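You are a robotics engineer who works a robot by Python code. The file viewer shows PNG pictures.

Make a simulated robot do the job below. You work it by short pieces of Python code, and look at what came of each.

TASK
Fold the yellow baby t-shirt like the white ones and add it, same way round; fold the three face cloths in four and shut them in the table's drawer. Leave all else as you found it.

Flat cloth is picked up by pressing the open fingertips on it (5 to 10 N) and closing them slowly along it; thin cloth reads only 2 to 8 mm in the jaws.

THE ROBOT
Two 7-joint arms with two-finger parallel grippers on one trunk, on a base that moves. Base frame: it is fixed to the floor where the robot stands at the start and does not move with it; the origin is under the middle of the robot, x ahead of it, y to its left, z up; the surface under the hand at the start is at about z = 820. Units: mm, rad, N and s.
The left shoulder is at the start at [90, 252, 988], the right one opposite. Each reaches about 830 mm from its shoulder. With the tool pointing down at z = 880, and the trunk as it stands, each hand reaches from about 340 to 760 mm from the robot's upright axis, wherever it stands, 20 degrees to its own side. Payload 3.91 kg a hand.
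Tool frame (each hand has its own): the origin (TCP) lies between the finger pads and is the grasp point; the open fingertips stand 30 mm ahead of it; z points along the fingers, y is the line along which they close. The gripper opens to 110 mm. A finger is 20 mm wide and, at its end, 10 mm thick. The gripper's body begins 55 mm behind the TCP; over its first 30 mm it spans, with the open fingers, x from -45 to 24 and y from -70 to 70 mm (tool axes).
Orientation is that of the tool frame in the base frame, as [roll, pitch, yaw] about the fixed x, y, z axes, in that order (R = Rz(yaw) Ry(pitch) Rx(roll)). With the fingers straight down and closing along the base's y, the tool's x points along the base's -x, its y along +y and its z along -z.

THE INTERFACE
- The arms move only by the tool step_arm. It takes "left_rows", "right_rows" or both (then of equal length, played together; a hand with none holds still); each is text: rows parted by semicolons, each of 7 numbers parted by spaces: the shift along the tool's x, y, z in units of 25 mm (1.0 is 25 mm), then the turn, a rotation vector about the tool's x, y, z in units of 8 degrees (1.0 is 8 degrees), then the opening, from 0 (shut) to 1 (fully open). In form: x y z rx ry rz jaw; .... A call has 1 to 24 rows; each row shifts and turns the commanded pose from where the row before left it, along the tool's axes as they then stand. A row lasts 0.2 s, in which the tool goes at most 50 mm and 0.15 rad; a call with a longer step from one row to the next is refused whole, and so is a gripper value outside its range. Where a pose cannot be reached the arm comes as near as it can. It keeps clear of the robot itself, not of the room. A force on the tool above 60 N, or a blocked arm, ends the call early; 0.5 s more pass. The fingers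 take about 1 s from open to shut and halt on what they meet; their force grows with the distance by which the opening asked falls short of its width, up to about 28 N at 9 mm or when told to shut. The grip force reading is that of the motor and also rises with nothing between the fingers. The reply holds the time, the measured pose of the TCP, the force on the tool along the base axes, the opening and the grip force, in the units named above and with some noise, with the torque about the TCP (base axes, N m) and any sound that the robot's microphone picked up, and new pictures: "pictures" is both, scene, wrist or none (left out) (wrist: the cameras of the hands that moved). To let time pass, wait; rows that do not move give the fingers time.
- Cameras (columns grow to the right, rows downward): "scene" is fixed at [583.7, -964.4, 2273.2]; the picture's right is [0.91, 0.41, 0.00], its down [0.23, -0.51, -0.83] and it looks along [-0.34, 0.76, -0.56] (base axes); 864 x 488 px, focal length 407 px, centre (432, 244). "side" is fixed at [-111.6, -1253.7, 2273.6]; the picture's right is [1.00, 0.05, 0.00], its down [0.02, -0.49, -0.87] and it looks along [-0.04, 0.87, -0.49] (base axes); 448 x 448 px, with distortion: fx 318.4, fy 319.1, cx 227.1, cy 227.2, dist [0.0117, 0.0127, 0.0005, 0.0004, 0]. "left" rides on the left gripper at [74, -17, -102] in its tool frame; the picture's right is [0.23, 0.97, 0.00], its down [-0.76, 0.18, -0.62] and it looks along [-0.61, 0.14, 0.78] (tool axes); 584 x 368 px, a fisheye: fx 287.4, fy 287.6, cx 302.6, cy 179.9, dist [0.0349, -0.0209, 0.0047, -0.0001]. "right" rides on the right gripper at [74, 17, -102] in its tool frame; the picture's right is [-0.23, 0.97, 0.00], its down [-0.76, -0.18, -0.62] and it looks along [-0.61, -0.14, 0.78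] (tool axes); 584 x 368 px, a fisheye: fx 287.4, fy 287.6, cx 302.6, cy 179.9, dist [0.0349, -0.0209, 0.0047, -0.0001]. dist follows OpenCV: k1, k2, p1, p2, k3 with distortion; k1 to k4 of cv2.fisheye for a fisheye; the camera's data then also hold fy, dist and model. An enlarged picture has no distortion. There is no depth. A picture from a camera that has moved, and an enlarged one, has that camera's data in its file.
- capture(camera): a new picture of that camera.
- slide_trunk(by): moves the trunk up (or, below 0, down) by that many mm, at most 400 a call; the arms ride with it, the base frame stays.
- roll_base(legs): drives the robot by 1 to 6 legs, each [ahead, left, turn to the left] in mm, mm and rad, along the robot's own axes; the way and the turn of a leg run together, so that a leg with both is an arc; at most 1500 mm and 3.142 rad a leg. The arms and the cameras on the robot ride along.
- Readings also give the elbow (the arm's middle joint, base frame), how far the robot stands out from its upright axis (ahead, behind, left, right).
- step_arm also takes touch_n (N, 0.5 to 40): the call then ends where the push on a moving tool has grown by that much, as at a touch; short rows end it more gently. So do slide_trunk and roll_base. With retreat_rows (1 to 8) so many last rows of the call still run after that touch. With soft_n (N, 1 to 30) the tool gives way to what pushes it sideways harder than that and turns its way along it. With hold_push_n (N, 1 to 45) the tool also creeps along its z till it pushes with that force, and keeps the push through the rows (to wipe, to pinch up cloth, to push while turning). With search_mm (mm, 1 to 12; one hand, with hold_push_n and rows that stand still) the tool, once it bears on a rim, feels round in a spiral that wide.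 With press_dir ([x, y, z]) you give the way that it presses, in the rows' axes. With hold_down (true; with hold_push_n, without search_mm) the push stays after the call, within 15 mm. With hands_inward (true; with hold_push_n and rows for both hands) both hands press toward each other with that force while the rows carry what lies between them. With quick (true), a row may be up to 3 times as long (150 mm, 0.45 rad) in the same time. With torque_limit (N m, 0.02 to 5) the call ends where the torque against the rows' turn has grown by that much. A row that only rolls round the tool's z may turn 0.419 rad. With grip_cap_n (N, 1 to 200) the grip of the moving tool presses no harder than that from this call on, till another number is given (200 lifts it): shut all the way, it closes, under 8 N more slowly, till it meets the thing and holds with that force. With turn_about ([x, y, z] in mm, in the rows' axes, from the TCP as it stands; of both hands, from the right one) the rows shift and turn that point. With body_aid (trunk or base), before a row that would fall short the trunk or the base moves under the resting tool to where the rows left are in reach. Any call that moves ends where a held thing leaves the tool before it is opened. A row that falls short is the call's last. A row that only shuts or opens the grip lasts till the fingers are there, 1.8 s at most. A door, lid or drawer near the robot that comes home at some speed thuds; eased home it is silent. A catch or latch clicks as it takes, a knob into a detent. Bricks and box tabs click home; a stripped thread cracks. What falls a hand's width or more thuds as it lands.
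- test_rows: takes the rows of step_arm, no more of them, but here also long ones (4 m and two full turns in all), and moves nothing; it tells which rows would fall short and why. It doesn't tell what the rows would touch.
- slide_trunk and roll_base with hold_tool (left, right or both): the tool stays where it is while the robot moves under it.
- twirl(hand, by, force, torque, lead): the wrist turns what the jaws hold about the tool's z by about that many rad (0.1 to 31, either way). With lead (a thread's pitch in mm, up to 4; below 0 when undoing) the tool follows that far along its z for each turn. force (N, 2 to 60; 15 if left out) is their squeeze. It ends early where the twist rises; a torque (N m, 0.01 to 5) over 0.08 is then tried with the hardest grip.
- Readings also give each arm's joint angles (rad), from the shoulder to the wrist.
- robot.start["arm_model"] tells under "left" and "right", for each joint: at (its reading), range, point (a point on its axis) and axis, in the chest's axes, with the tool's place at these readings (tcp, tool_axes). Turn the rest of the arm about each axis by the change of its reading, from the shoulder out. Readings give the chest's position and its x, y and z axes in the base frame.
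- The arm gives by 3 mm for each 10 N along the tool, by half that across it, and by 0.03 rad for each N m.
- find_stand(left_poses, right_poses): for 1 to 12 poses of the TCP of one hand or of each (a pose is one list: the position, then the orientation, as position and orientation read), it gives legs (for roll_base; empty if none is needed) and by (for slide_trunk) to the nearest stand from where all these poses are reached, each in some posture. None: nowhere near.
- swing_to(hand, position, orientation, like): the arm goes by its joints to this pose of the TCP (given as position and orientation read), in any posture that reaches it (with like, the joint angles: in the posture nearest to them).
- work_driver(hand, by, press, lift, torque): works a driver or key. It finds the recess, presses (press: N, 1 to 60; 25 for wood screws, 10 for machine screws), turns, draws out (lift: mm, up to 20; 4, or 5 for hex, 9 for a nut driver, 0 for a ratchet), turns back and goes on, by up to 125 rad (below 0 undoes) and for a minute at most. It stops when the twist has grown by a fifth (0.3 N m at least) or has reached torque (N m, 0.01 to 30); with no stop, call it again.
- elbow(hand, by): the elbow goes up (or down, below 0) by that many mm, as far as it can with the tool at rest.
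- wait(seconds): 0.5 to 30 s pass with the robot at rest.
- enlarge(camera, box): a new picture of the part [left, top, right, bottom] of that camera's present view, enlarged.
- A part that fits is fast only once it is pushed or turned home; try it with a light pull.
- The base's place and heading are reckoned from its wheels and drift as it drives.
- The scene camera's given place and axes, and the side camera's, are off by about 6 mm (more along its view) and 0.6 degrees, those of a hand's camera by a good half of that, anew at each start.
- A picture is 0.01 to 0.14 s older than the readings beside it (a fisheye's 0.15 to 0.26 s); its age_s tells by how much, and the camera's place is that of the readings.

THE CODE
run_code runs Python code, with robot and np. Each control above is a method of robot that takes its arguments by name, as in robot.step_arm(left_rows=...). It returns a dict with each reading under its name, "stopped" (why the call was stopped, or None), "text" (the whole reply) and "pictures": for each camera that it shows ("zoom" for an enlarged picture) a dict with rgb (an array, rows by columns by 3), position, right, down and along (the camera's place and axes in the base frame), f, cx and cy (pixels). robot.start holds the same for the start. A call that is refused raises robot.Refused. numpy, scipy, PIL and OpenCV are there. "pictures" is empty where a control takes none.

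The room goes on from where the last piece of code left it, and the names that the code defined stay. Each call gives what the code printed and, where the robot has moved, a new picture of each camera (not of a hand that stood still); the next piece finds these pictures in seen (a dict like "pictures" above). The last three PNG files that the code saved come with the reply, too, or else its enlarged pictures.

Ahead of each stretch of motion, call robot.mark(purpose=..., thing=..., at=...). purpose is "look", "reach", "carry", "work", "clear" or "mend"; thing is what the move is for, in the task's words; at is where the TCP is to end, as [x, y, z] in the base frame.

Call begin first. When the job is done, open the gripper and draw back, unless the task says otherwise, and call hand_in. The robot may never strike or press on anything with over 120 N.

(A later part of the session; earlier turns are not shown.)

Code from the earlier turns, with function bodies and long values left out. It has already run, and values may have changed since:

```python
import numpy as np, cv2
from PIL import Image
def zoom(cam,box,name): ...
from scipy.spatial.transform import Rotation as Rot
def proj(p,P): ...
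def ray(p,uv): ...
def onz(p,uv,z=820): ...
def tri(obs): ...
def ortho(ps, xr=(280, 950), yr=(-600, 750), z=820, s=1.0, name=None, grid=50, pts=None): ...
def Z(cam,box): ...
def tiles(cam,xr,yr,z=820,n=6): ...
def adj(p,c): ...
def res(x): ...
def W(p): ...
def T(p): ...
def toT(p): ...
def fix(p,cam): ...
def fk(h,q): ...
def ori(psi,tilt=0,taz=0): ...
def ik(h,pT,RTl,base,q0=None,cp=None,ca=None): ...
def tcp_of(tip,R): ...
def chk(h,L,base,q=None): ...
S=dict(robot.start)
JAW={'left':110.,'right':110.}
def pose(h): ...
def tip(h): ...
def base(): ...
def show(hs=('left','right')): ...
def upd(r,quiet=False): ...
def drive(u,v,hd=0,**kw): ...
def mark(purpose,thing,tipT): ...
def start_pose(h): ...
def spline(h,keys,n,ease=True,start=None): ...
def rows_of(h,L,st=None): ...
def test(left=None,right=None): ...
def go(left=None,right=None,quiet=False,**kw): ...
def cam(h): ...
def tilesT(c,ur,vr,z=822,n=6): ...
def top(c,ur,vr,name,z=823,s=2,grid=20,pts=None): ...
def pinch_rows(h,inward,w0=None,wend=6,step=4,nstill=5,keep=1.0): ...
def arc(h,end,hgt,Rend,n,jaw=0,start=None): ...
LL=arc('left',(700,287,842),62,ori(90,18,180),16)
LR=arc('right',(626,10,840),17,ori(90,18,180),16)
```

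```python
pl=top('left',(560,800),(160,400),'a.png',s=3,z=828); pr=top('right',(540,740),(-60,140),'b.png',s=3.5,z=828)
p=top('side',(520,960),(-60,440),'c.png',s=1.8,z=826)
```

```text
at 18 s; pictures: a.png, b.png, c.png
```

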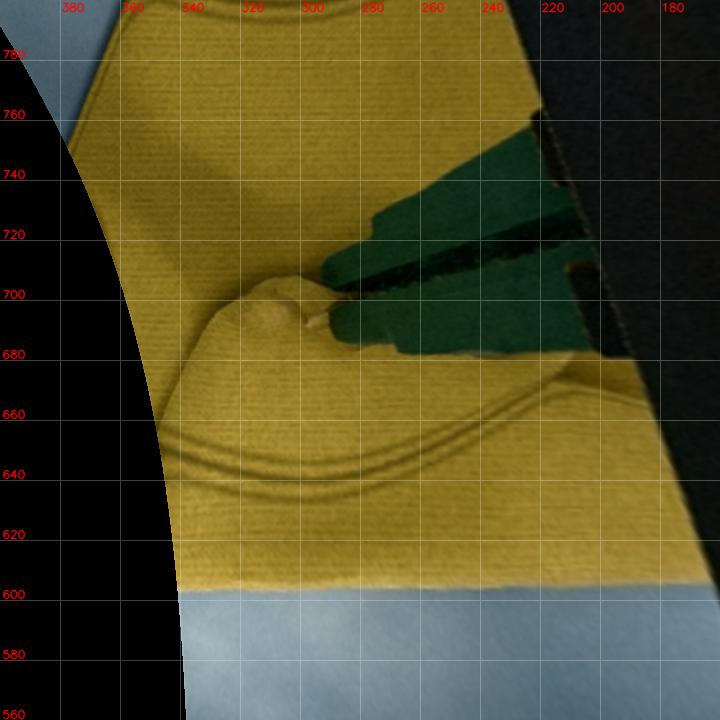

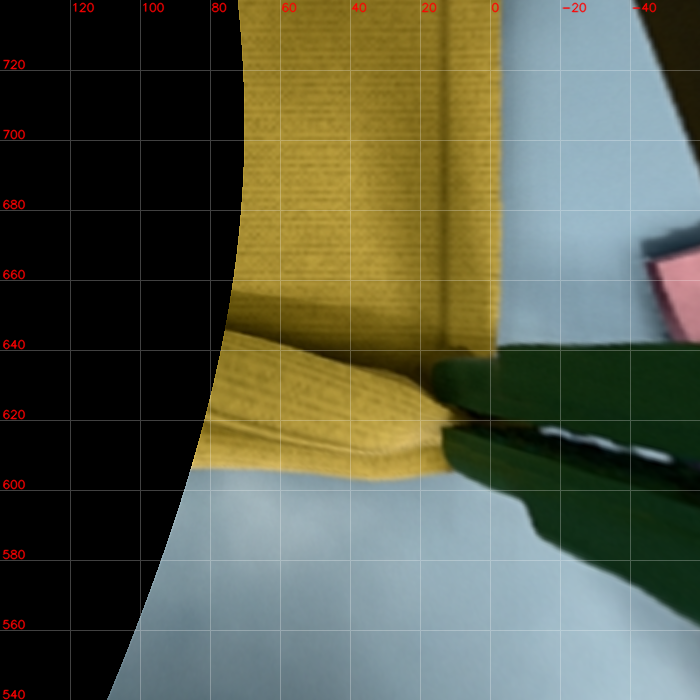

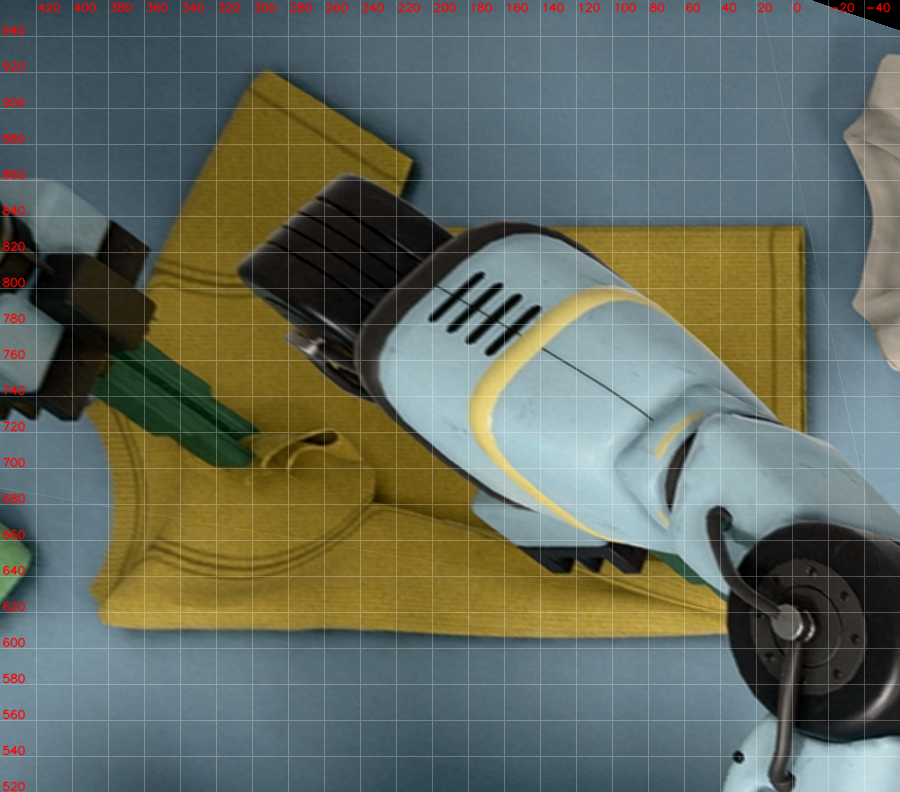

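```python
LL=spline('left',[(.3,(722,287,845),ori(90,14,180),40),(.62,(762,287,850),ori(90,3,180),40),(1,(815,287,885),ori(90),38)],14)
LR=spline('right',[(.3,(647,10,842),ori(90,14,180),40),(.62,(688,10,846),ori(90,3,180),40),(1,(740,10,885),ori(90),34)],14)
test(LL,LR)
mark('clear','yellow baby t-shirt',(815,287,885))
r=go(LL,LR)
p=zoom('scene',[500,370,644,488],'a.png')
p=top('side',(520,960),(-60,440),'b.png',s=1.8,z=826)
```

```text
left 14 rows, max step [12.454  0.053]
right 14 rows, max step [12.827  0.053]
every row is in reach
>> None ["left joints allow a turn about the tool's z of: [1.92, -4.014]", "right joints allow a turn about the tool's z of: [3.84, -2.269]"]
t 21.6 base [137.3 150.2   0.3] chest [211. 150. 999.]
left tip [815.6 287.1 882.8] psi 90.0 z [-0.    0.01 -1.  ] w 37.4 grip 0.0 F [-0.   0.3  0.1] q [ 2.41  0.19 -1.6   0.8   1.7  -1.73 -0.96] el [ 551.  436. 1053.]
right tip [739.8  10.  884.8] psi 90.2 z [-0.  0. -1.] w 33.9 grip 0.0 F [ 0.   0.  -0.1] q [ 2.51  0.44 -1.7   1.35 -1.3   1.63 -0.66] el [ 529. -214. 1078.]
a.png 4.14 times; it has an f, cx and cy of its own (488, 864, 3)
at 22 s; pictures: scene, right, left, side, a.png, b.png
```

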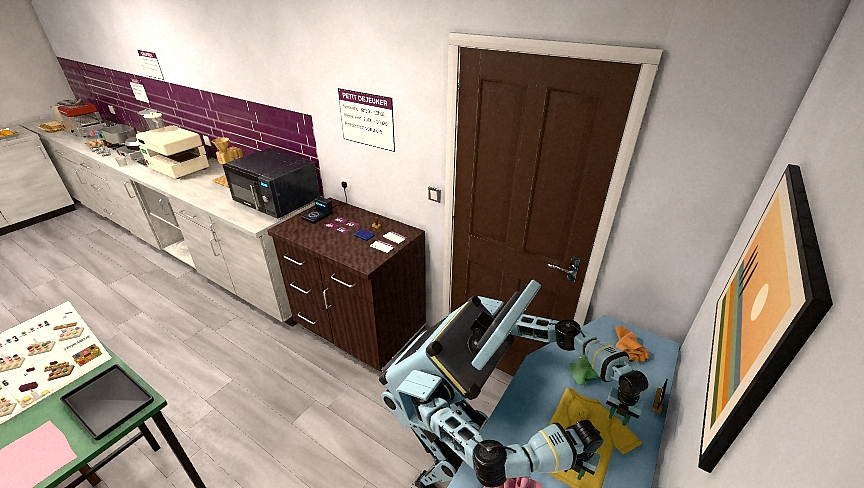

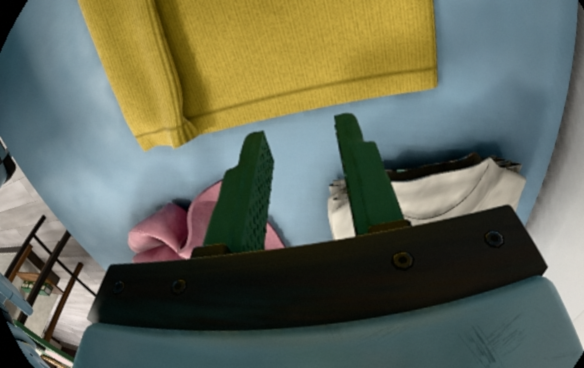

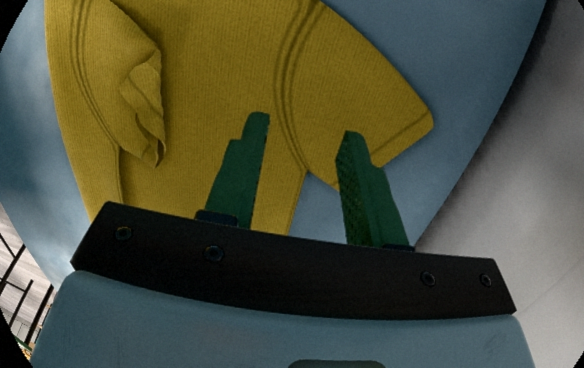

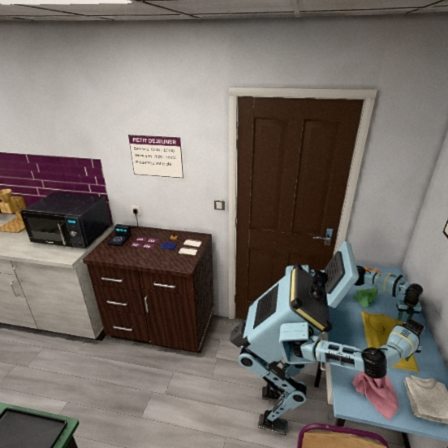

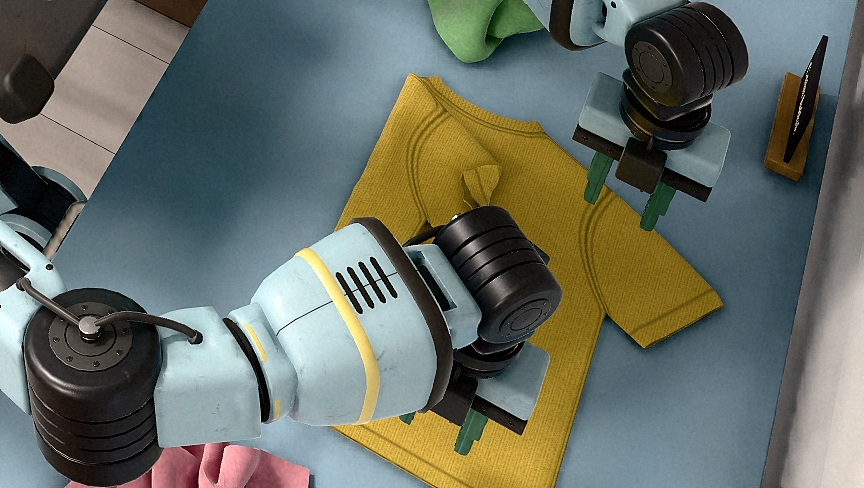

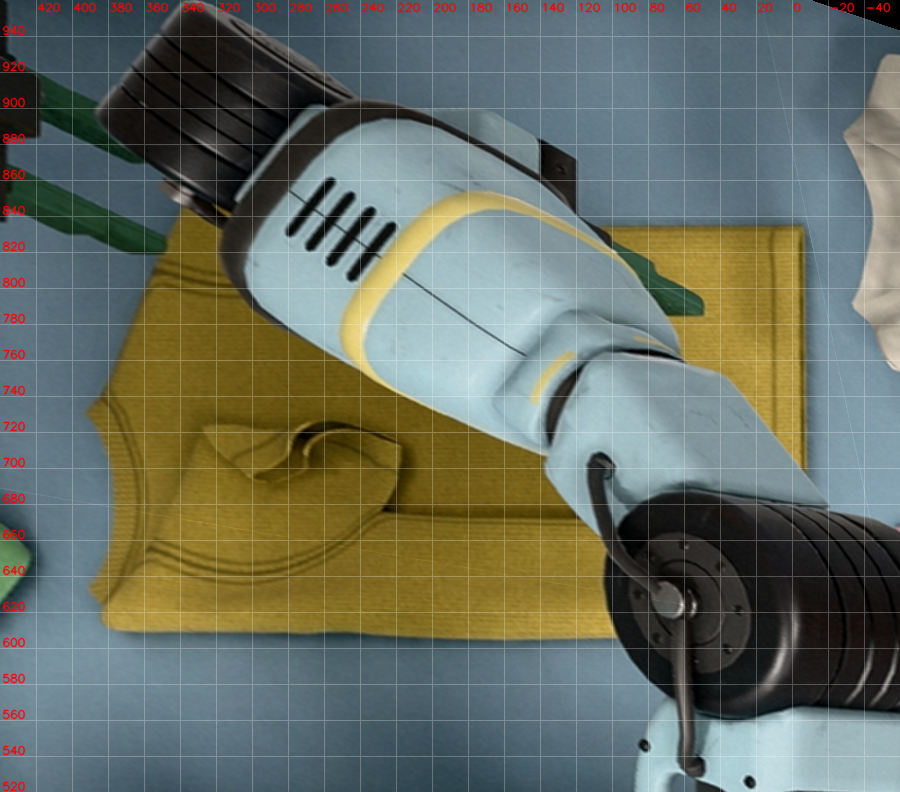

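```python
pl=zoom('left',[70,20,220,180],'a.png'); pr=zoom('right',[100,40,240,170],'b.png')
ortho([toT(pr)],(580,720),(-30,110),z=828,s=5,grid=20,name='c.png')
```

```text
a.png 2.27 times; it has an f, cx and cy of its own (584, 584, 3)
b.png 2.89 times; it has an f, cx and cy of its own (584, 584, 3)
at 22 s; pictures: a.png, b.png, c.png
```

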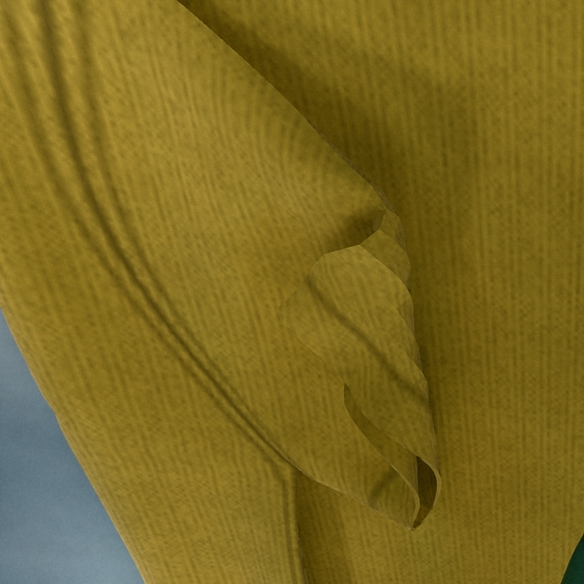

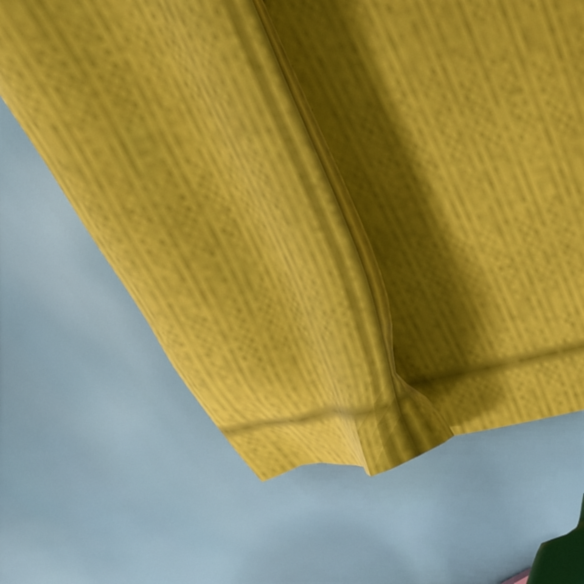

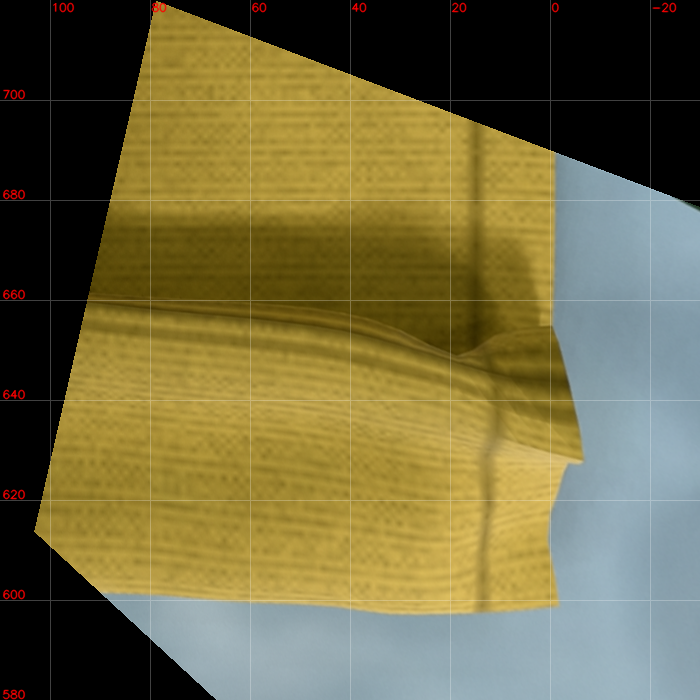

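```python
def from_ortho(ps,uv_,z):
    # a point read off a map drawn for height z -> (camera, pixel)
    p=ps[0] if isinstance(ps,list) else ps
    return p,proj(p,[uv_[0],uv_[1],z])
plT=toT(pl)
sc=fix(Z('scene',[560,390,632,430]),'scene'); Image.fromarray(sc['rgb']).save('a.png')
for z in (830,):
    ortho([plT],(640,760),(200,340),z=z,s=5,grid=10,name='b.png')
    si=fix(Z('side',[350,305,410,350]),'side'); ortho([si],(640,760),(200,340),z=z,s=5,grid=10,name='c.png')
```

```text
at 22 s; pictures: a.png, b.png, c.png
```

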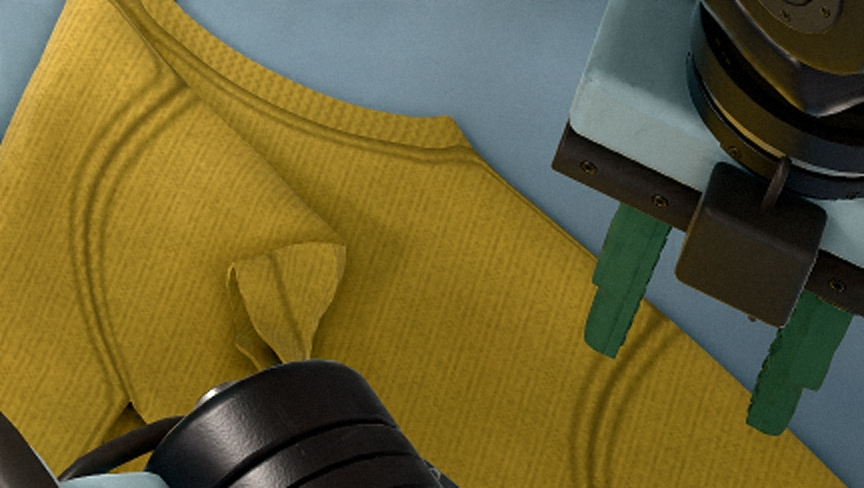

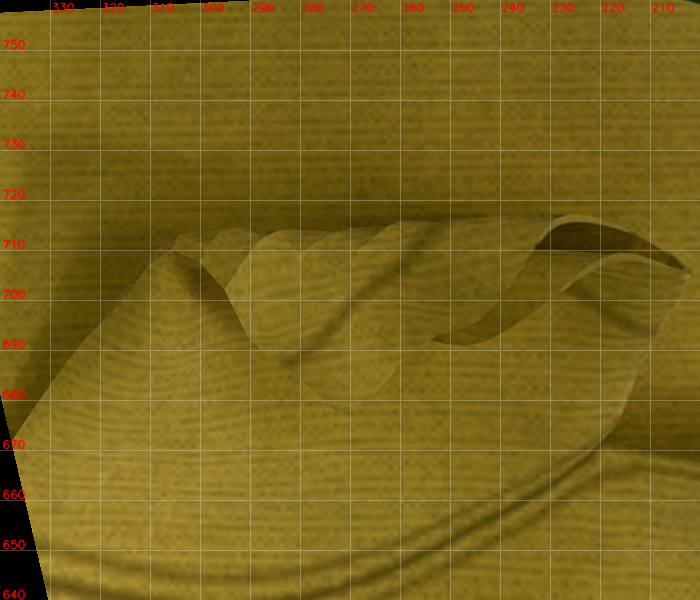

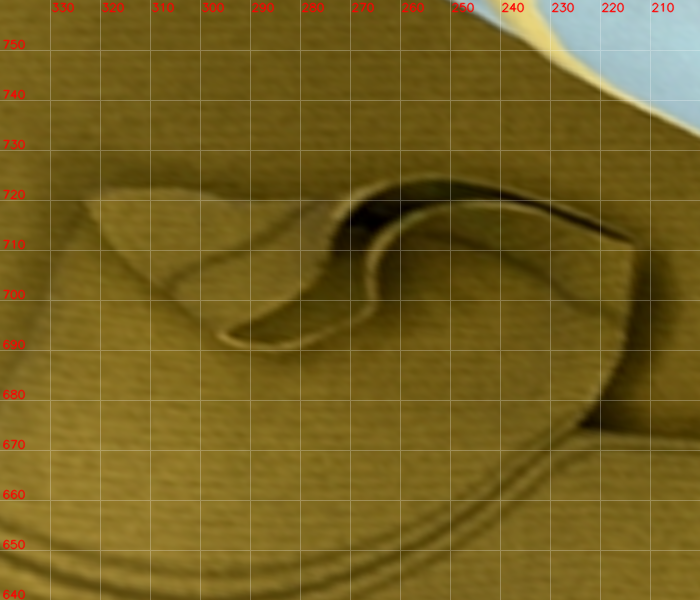

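```python
LL=spline('left',[(.25,(712,276,858),ori(90),60),(.4,(706,274,834),None,60),(.8,(782,274,832),None,60),(1,(822,285,872),None,38)],20)
mark('mend','yellow baby t-shirt',(782,274,832))
r=go(LL)
pl=zoom('left',[70,20,260,200],'a.png')
p=top('side',(520,960),(-60,440),'b.png',s=1.8,z=826)
```

```text
>> None ["left joints allow a turn about the tool's z of: [1.92, -4.014]"]
t 26.0 base [137.3 150.2   0.3] chest [ 210.  150. 1000.]
left tip [822.7 285.1 869.6] psi 89.8 z [-0.  0. -1.] w 37.8 grip 0.0 F [-0.2  0.1 -0.3] q [ 2.38  0.16 -1.59  0.75  1.68 -1.71 -0.99] el [ 554.  428. 1046.]
right tip [739.6   9.8 884.6] psi 90.2 z [-0.  0. -1.] w 33.9 grip 0.1 F [-0.   0.3  0. ] q [ 2.51  0.44 -1.7   1.35 -1.3   1.63 -0.66] el [ 529. -214. 1079.]
a.png 1.96 times; it has an f, cx and cy of its own (584, 584, 3)
at 26 s; pictures: scene, left, side, a.png, b.png
```

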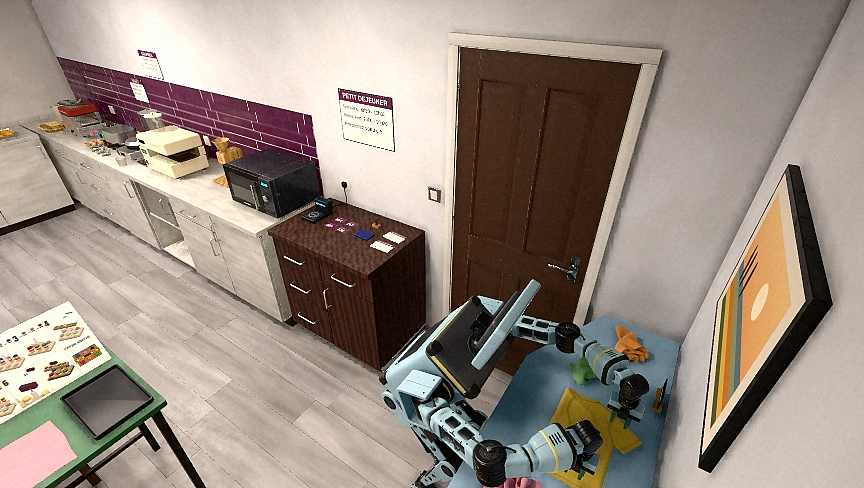

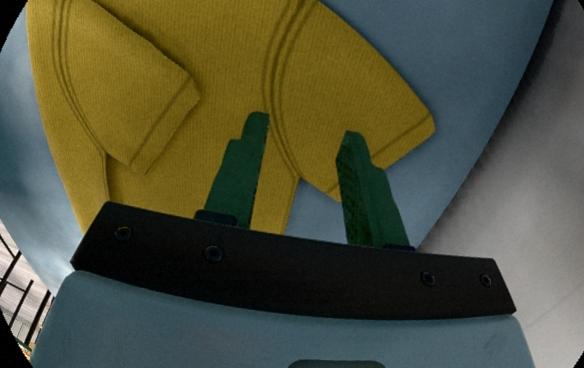

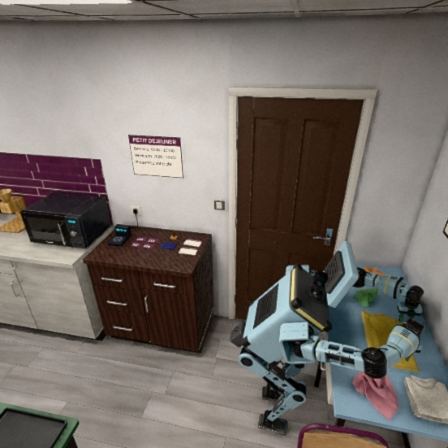

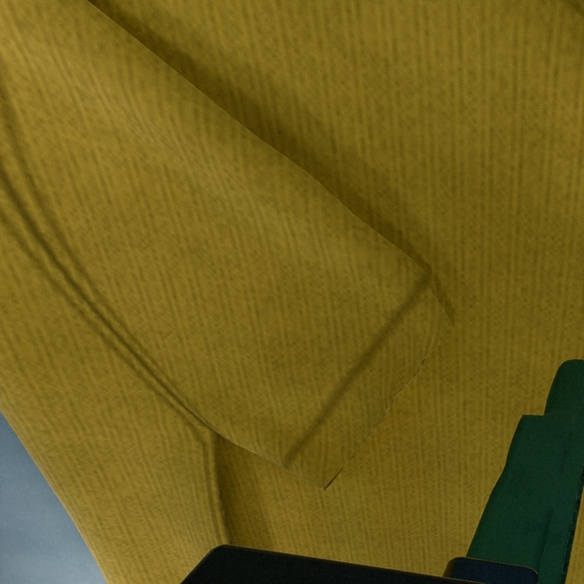

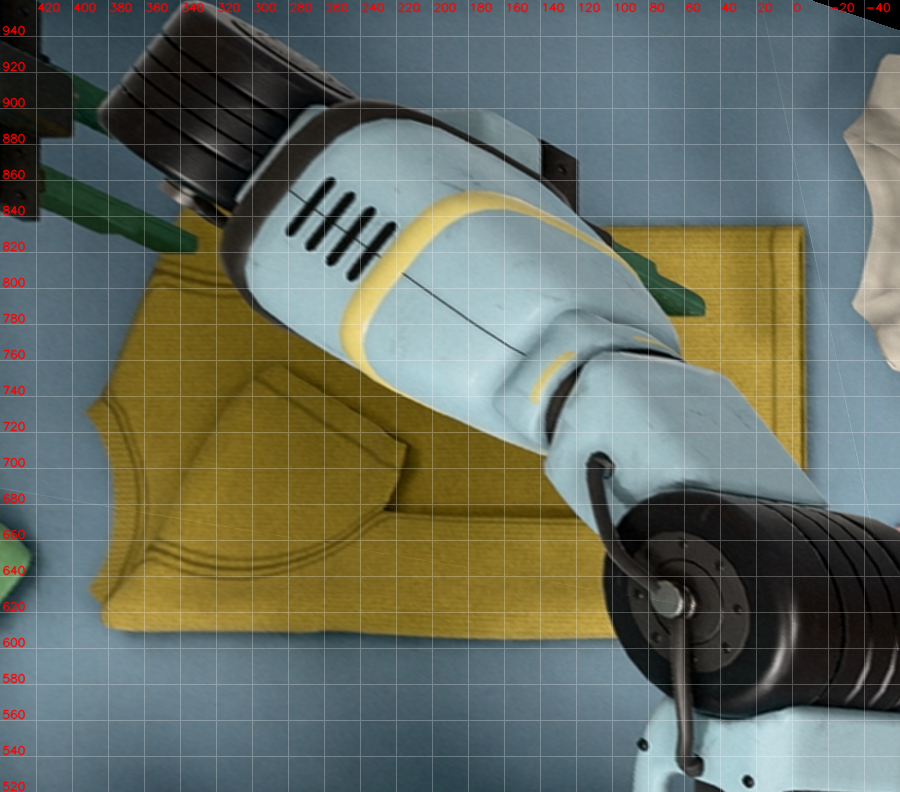

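```python
mark('reach','yellow baby t-shirt',(892,285,870))
r=drive(208,150,0.3)
pl=top('left',(790,960),(190,370),'a.png',s=4,z=824); pr=top('right',(720,890),(-60,110),'b.png',s=4,z=824)
```

```text
t 27.5 base [ 2.065e+02  1.462e+02 -1.000e-01] chest [ 279.  149. 1000.]
left tip [891.3 283.5 869.8] psi 89.8 z [-0.  0. -1.] w 37.8 grip 0.1 F [ 0.   0.  -0.3] q [ 2.38  0.17 -1.59  0.75  1.68 -1.71 -0.99] el [ 623.  427. 1046.]
right tip [808.2   8.2 884.9] psi 90.1 z [-0.  0. -1.] w 33.9 grip 0.0 F [-0.2  0.1  0. ] q [ 2.51  0.44 -1.7   1.35 -1.3   1.63 -0.66] el [ 597. -217. 1079.]
at 28 s; pictures: scene, right, left, side, a.png, b.png
```

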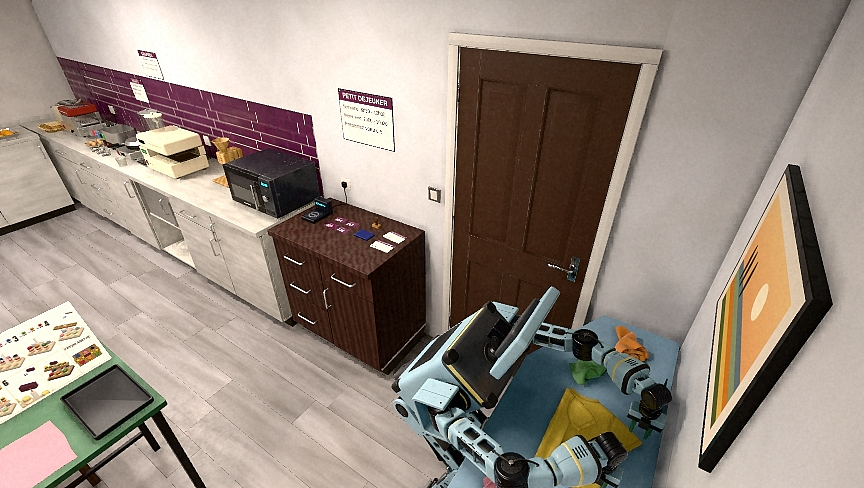

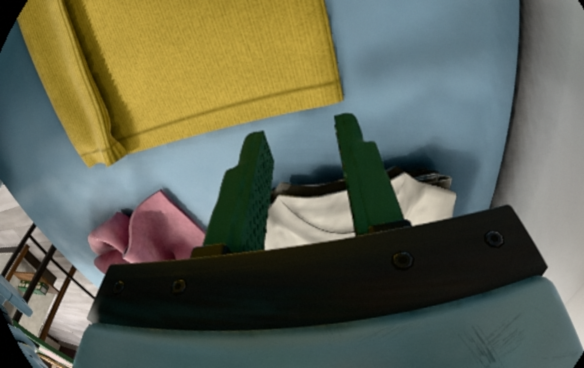

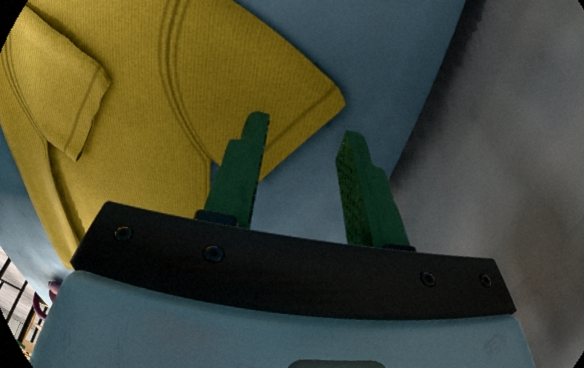

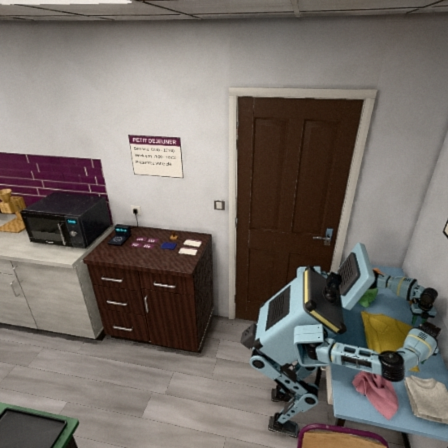

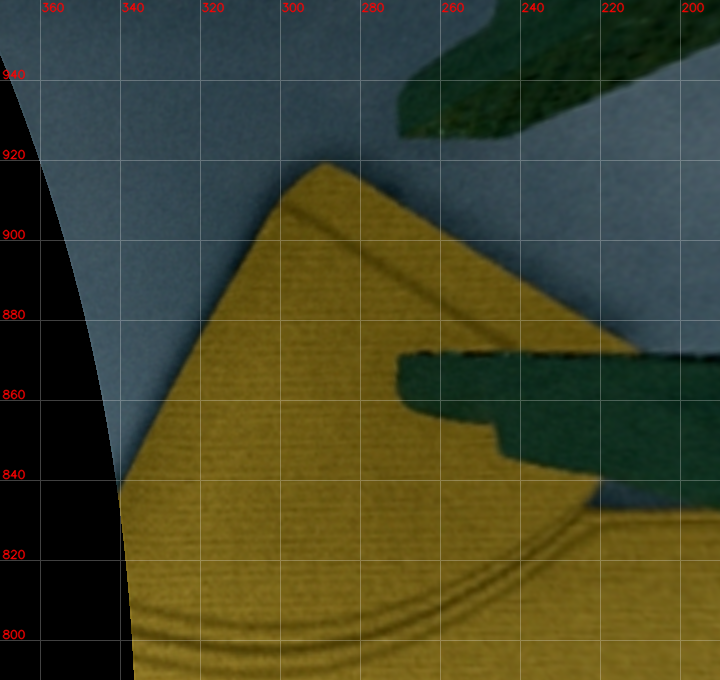

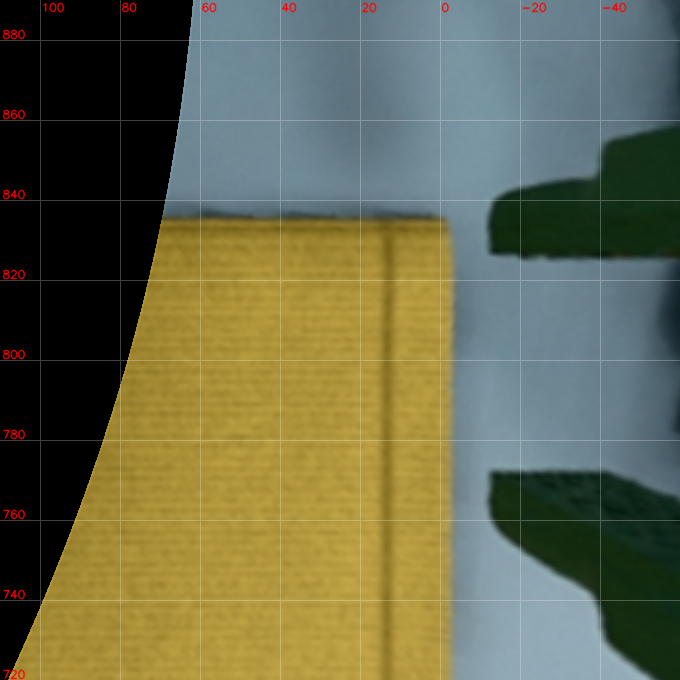

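```python
LL=spline('left',[(1,(890,286,828),ori(90),32)],5)
LR=spline('right',[(1,(815,11,829),ori(90),28)],5)
mark('reach','yellow baby t-shirt',(890,286,823))
r=go(LL,LR,quiet=True)
r=go(pinch_rows('left',(-1,0,0),step=26/7,nstill=3),pinch_rows('right',(-1,0,0),wend=5,step=23/7,nstill=3),hold_push_n=7)
pl=zoom('left',[200,60,420,240],'a.png'); pr=zoom('right',[200,60,420,240],'b.png')
```

```text
>> None ["left joints allow a turn about the tool's z of: [1.92, -4.014]", "right joints allow a turn about the tool's z of: [3.84, -2.269]"]
>> None ["left joints allow a turn about the tool's z of: [2.094, -3.84]", "right joints allow a turn about the tool's z of: [3.665, -2.269]"]
t 31.9 base [ 2.068e+02  1.462e+02 -1.000e-01] chest [ 279.  149. 1000.]
left tip [877.2 286.1 822.1] psi 90.0 z [ 0. -0. -1.] w 2.1 grip 28.0 F [0.9 0.3 8.8] q [ 2.3   0.26 -1.58  0.95  1.64 -1.64 -0.88] el [ 623.  459. 1019.]
right tip [804.9  11.5 825.7] psi 90.0 z [ 0. -0. -1.] w 4.2 grip 20.6 F [1.9 0.4 6.4] q [ 2.42  0.45 -1.73  1.42 -1.38  1.54 -0.62] el [ 603. -221. 1050.]
a.png 2.39 times; it has an f, cx and cy of its own (584, 584, 3)
b.png 2.39 times; it has an f, cx and cy of its own (584, 584, 3)
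at 32 s; pictures: scene, right, left, side, a.png, b.png
```

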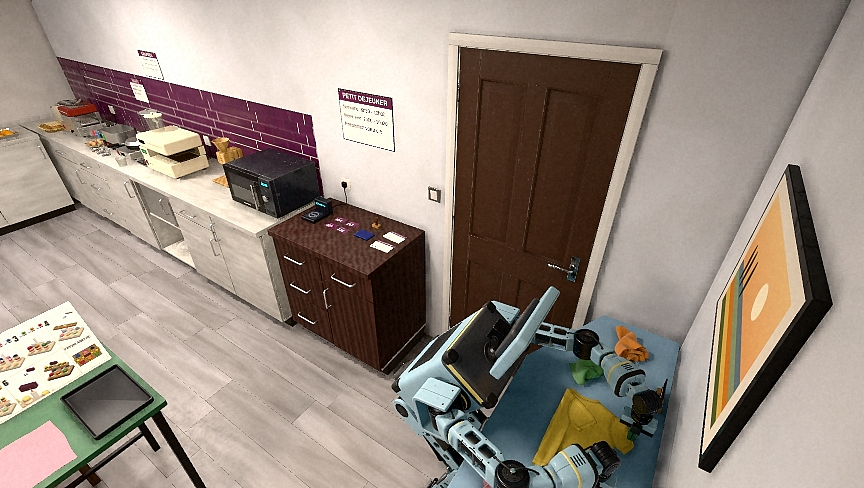

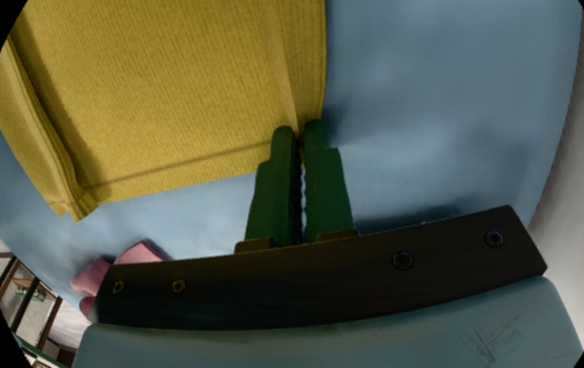

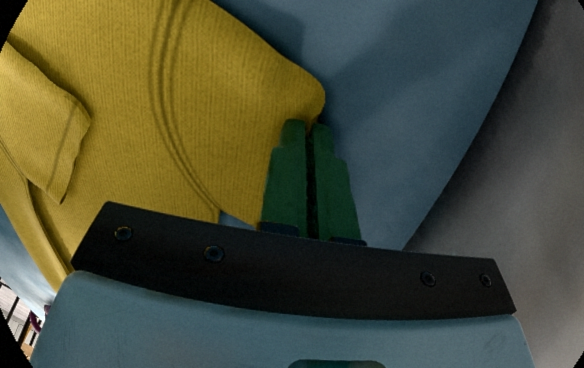

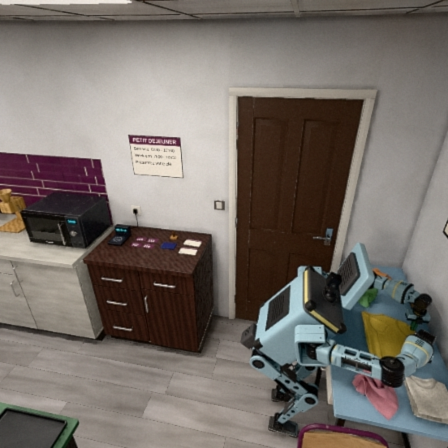

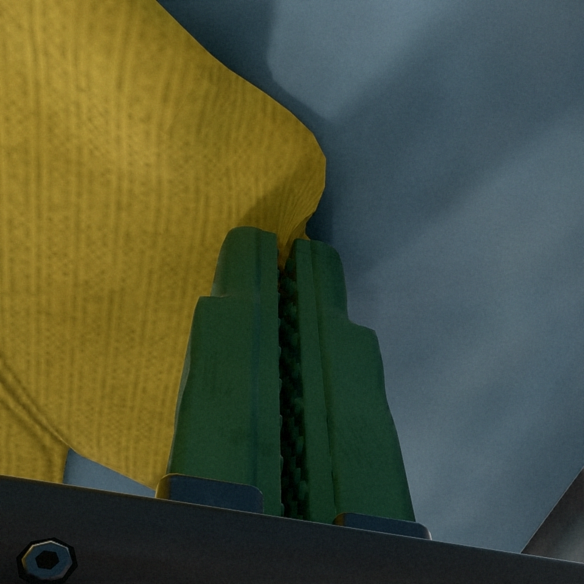

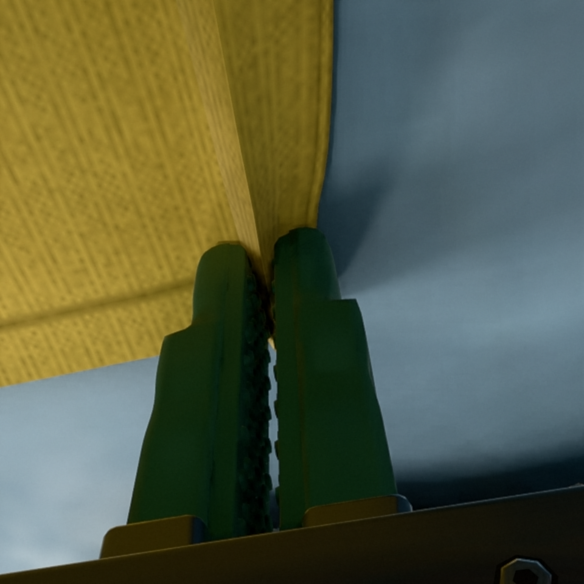

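```python
def upd(r,quiet=False):
    S.update({k:v for k,v in r.items() if k!='pictures'})
    known=('t:','left_','right_','trunk travel','robot x','stands out','chest ','left joints allow','right joints allow')
    extra=[l for l in r['text'].split('\n') if l.strip() and not l.startswith(known)]
    if r.get('stopped') or extra: print('>>',r.get('stopped'),extra)
    if not quiet: print('t',S['t'],'base',np.round(base(),1),'chest',np.round(T(S['chest position']))); show()
    return r
np.set_printoptions(suppress=True,linewidth=200)
LL=arc('left',(677,286,847),62,ori(90,28,0),16)
LR=arc('right',(750,11,841),17,ori(90,28,0),16)
test(LL,LR)
mark('work','yellow baby t-shirt',(677,286,845))
r=go(LL,LR)
pl=top('left',(580,820),(160,400),'a.png',s=3,z=830); pr=top('right',(580,820),(-60,140),'b.png',s=3,z=828)
p=zoom('scene',[540,380,660,488],'c.png')
```

```text
left 16 rows, max step [23.533  0.053]
right 16 rows, max step [7.681 0.052]
every row is in reach
t 35.6 base [206.8 146.2  -0.1] chest [ 279.  149. 1000.]
left tip [677.2 286.7 843.2] psi 90.1 z [ 0.47  0.   -0.88] w 2.0 grip 28.0 F [-0.1 -0.4  0.3] q [ 2.4   0.7  -1.59  2.34  1.27 -1.58  0.06] el [ 562.  594. 1041.]
right tip [749.7  10.2 837.7] psi 90.0 z [ 0.47  0.   -0.88] w 4.2 grip 20.1 F [-1.  -0.2  0. ] q [ 2.52  0.67 -1.79  2.1  -1.85  1.36 -0.09] el [ 564. -286. 1069.]
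c.png 4.52 times; it has an f, cx and cy of its own (488, 864, 3)
at 36 s; pictures: scene, right, left, side, a.png, b.png, c.png
```

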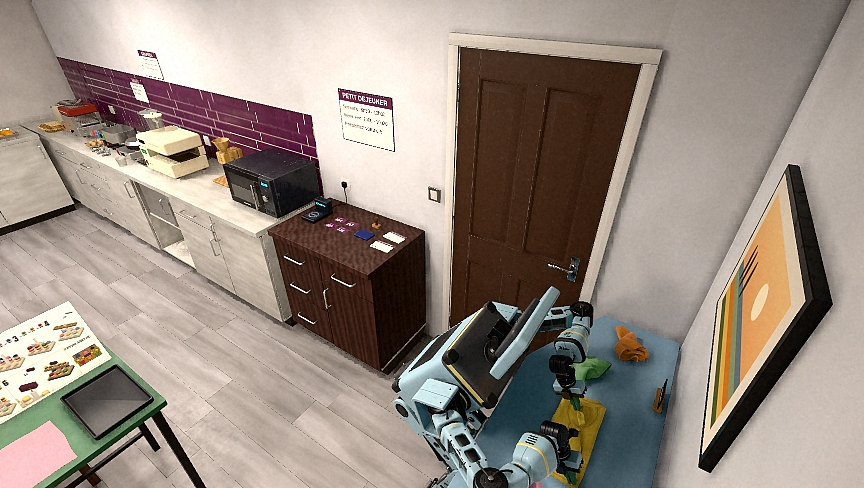

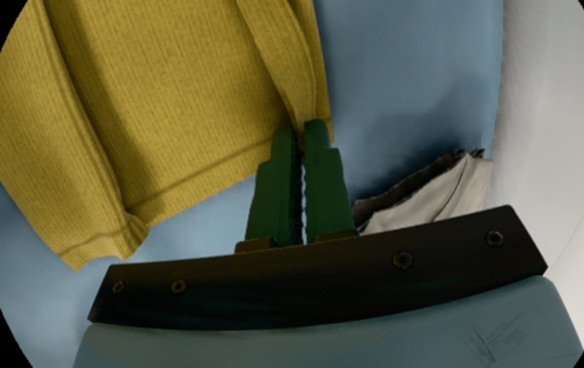

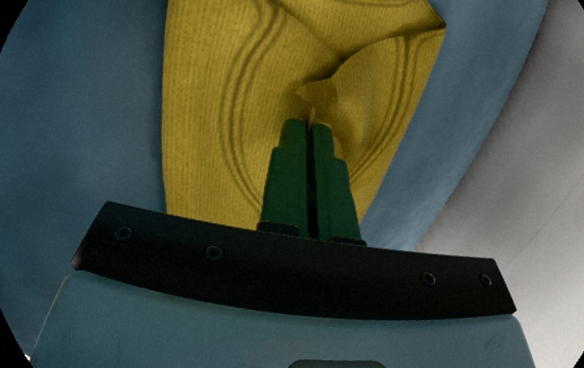

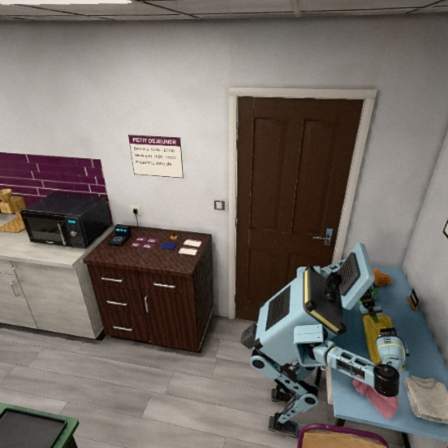

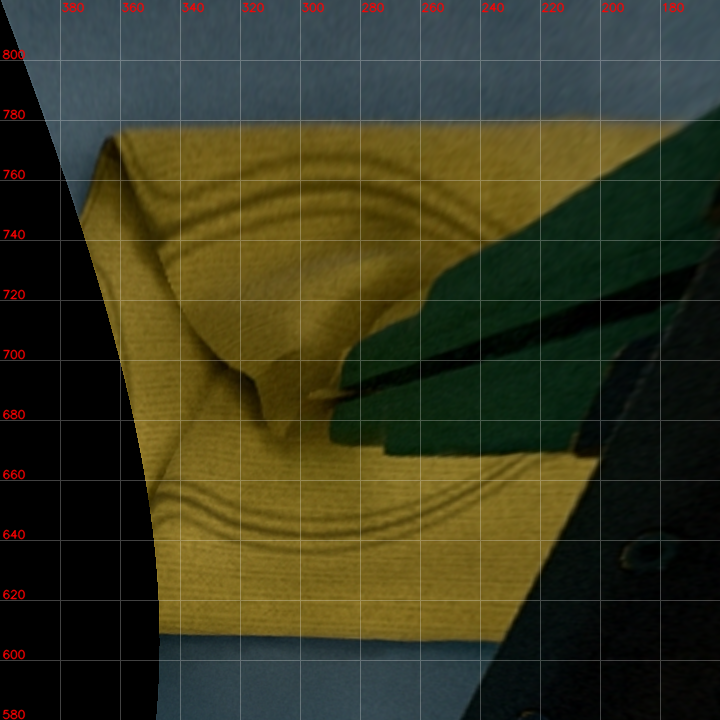

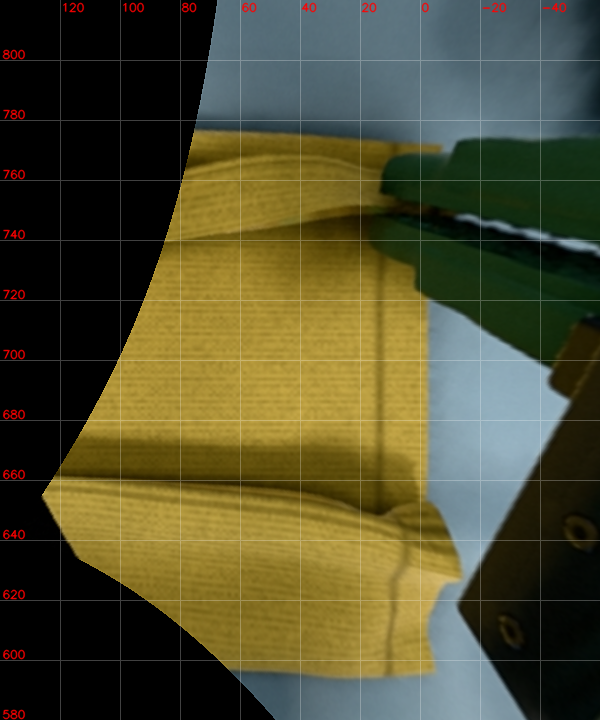

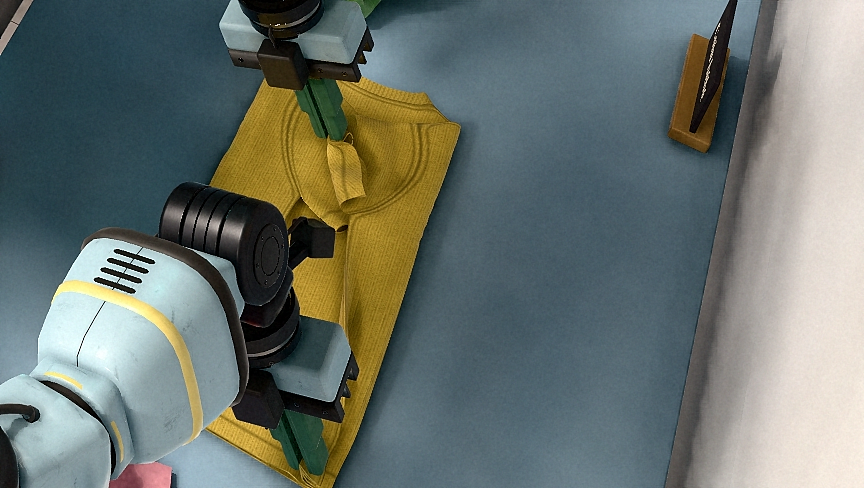

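```python
p=top('scene',(580,820),(-30,420),'a.png',s=2.8,z=833)
p=zoom('scene',[565,400,615,440],'b.png')
p=top('side',(580,820),(-30,420),'c.png',s=2.8,z=833)
```

```text
b.png 12.20 times; it has an f, cx and cy of its own (488, 864, 3)
at 36 s; pictures: a.png, b.png, c.png
```

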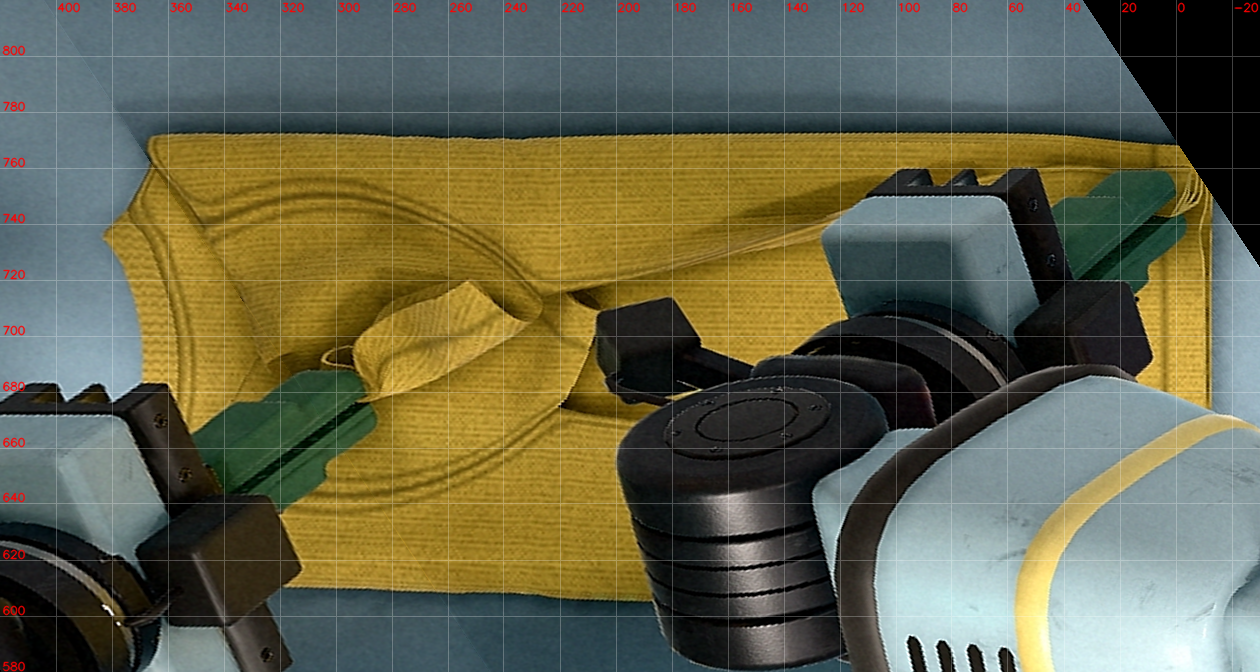

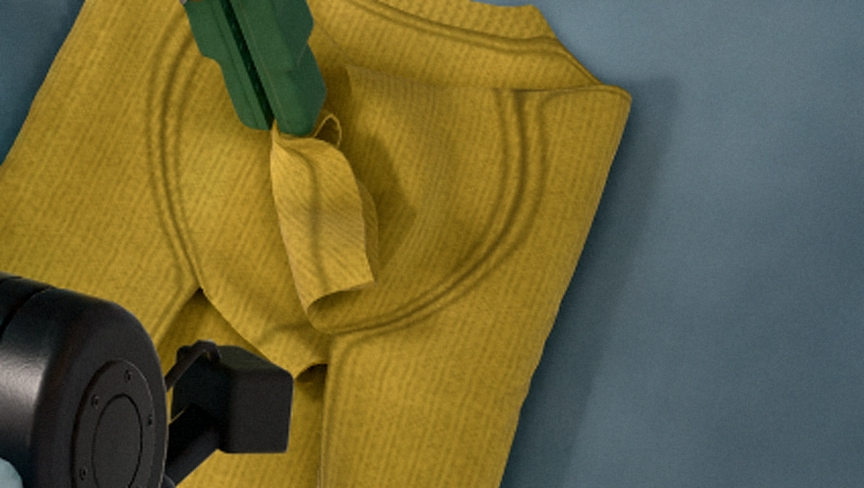

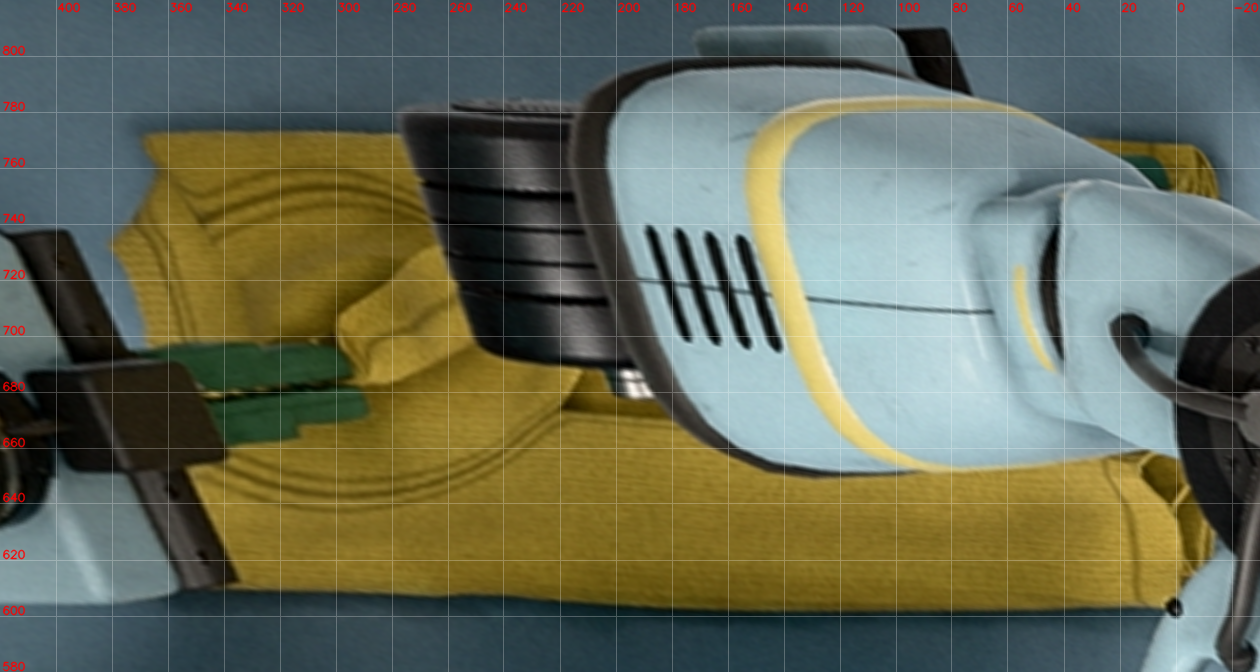

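```python
LL=spline('left',[(.18,(688,286,849),ori(90,15,0),36),(.38,(703,266,841),ori(90),60),(.48,(694,262,838),None,60),(.82,(604,268,837),None,60),(1,(596,262,880),None,60)],22)
LR=spline('right',[(.18,(744,10,843),ori(90,15,0),30),(.38,(748,14,838),ori(90),36),(.48,(743,15,836),None,36),(.82,(698,18,835),None,34),(1,(694,18,885),None,34)],22)
test(LL,LR)
mark('work','yellow baby t-shirt',(596,262,880))
r=go(LL,LR)
pl=top('left',(580,820),(160,400),'a.png',s=3,z=832); pr=top('right',(580,820),(-60,140),'b.png',s=3,z=828)
p=top('scene',(580,820),(-30,420),'c.png',s=2.8,z=830)
```

```text
left 22 rows, max step [19.151  0.07 ]
right 22 rows, max step [12.706  0.07 ]
every row is in reach
t 40.6 base [206.8 146.2  -0.1] chest [ 280.  149. 1000.]
left tip [595.7 262.  876.5] psi 90.0 z [-0.  0. -1.] w 59.9 grip 0.1 F [ 0.  -0.1  0.1] q [ 2.45  0.61 -1.46  2.18  1.88 -1.66  0.03] el [ 575.  568. 1062.]
right tip [693.2  17.1 882. ] psi 90.1 z [-0.  0. -1.] w 33.1 grip 0.1 F [-0.1  0.1 -0.1] q [ 2.56  0.6  -1.66  1.87 -1.26  1.59 -0.32] el [ 571. -266. 1086.]
at 41 s; pictures: scene, right, left, side, a.png, b.png, c.png
```

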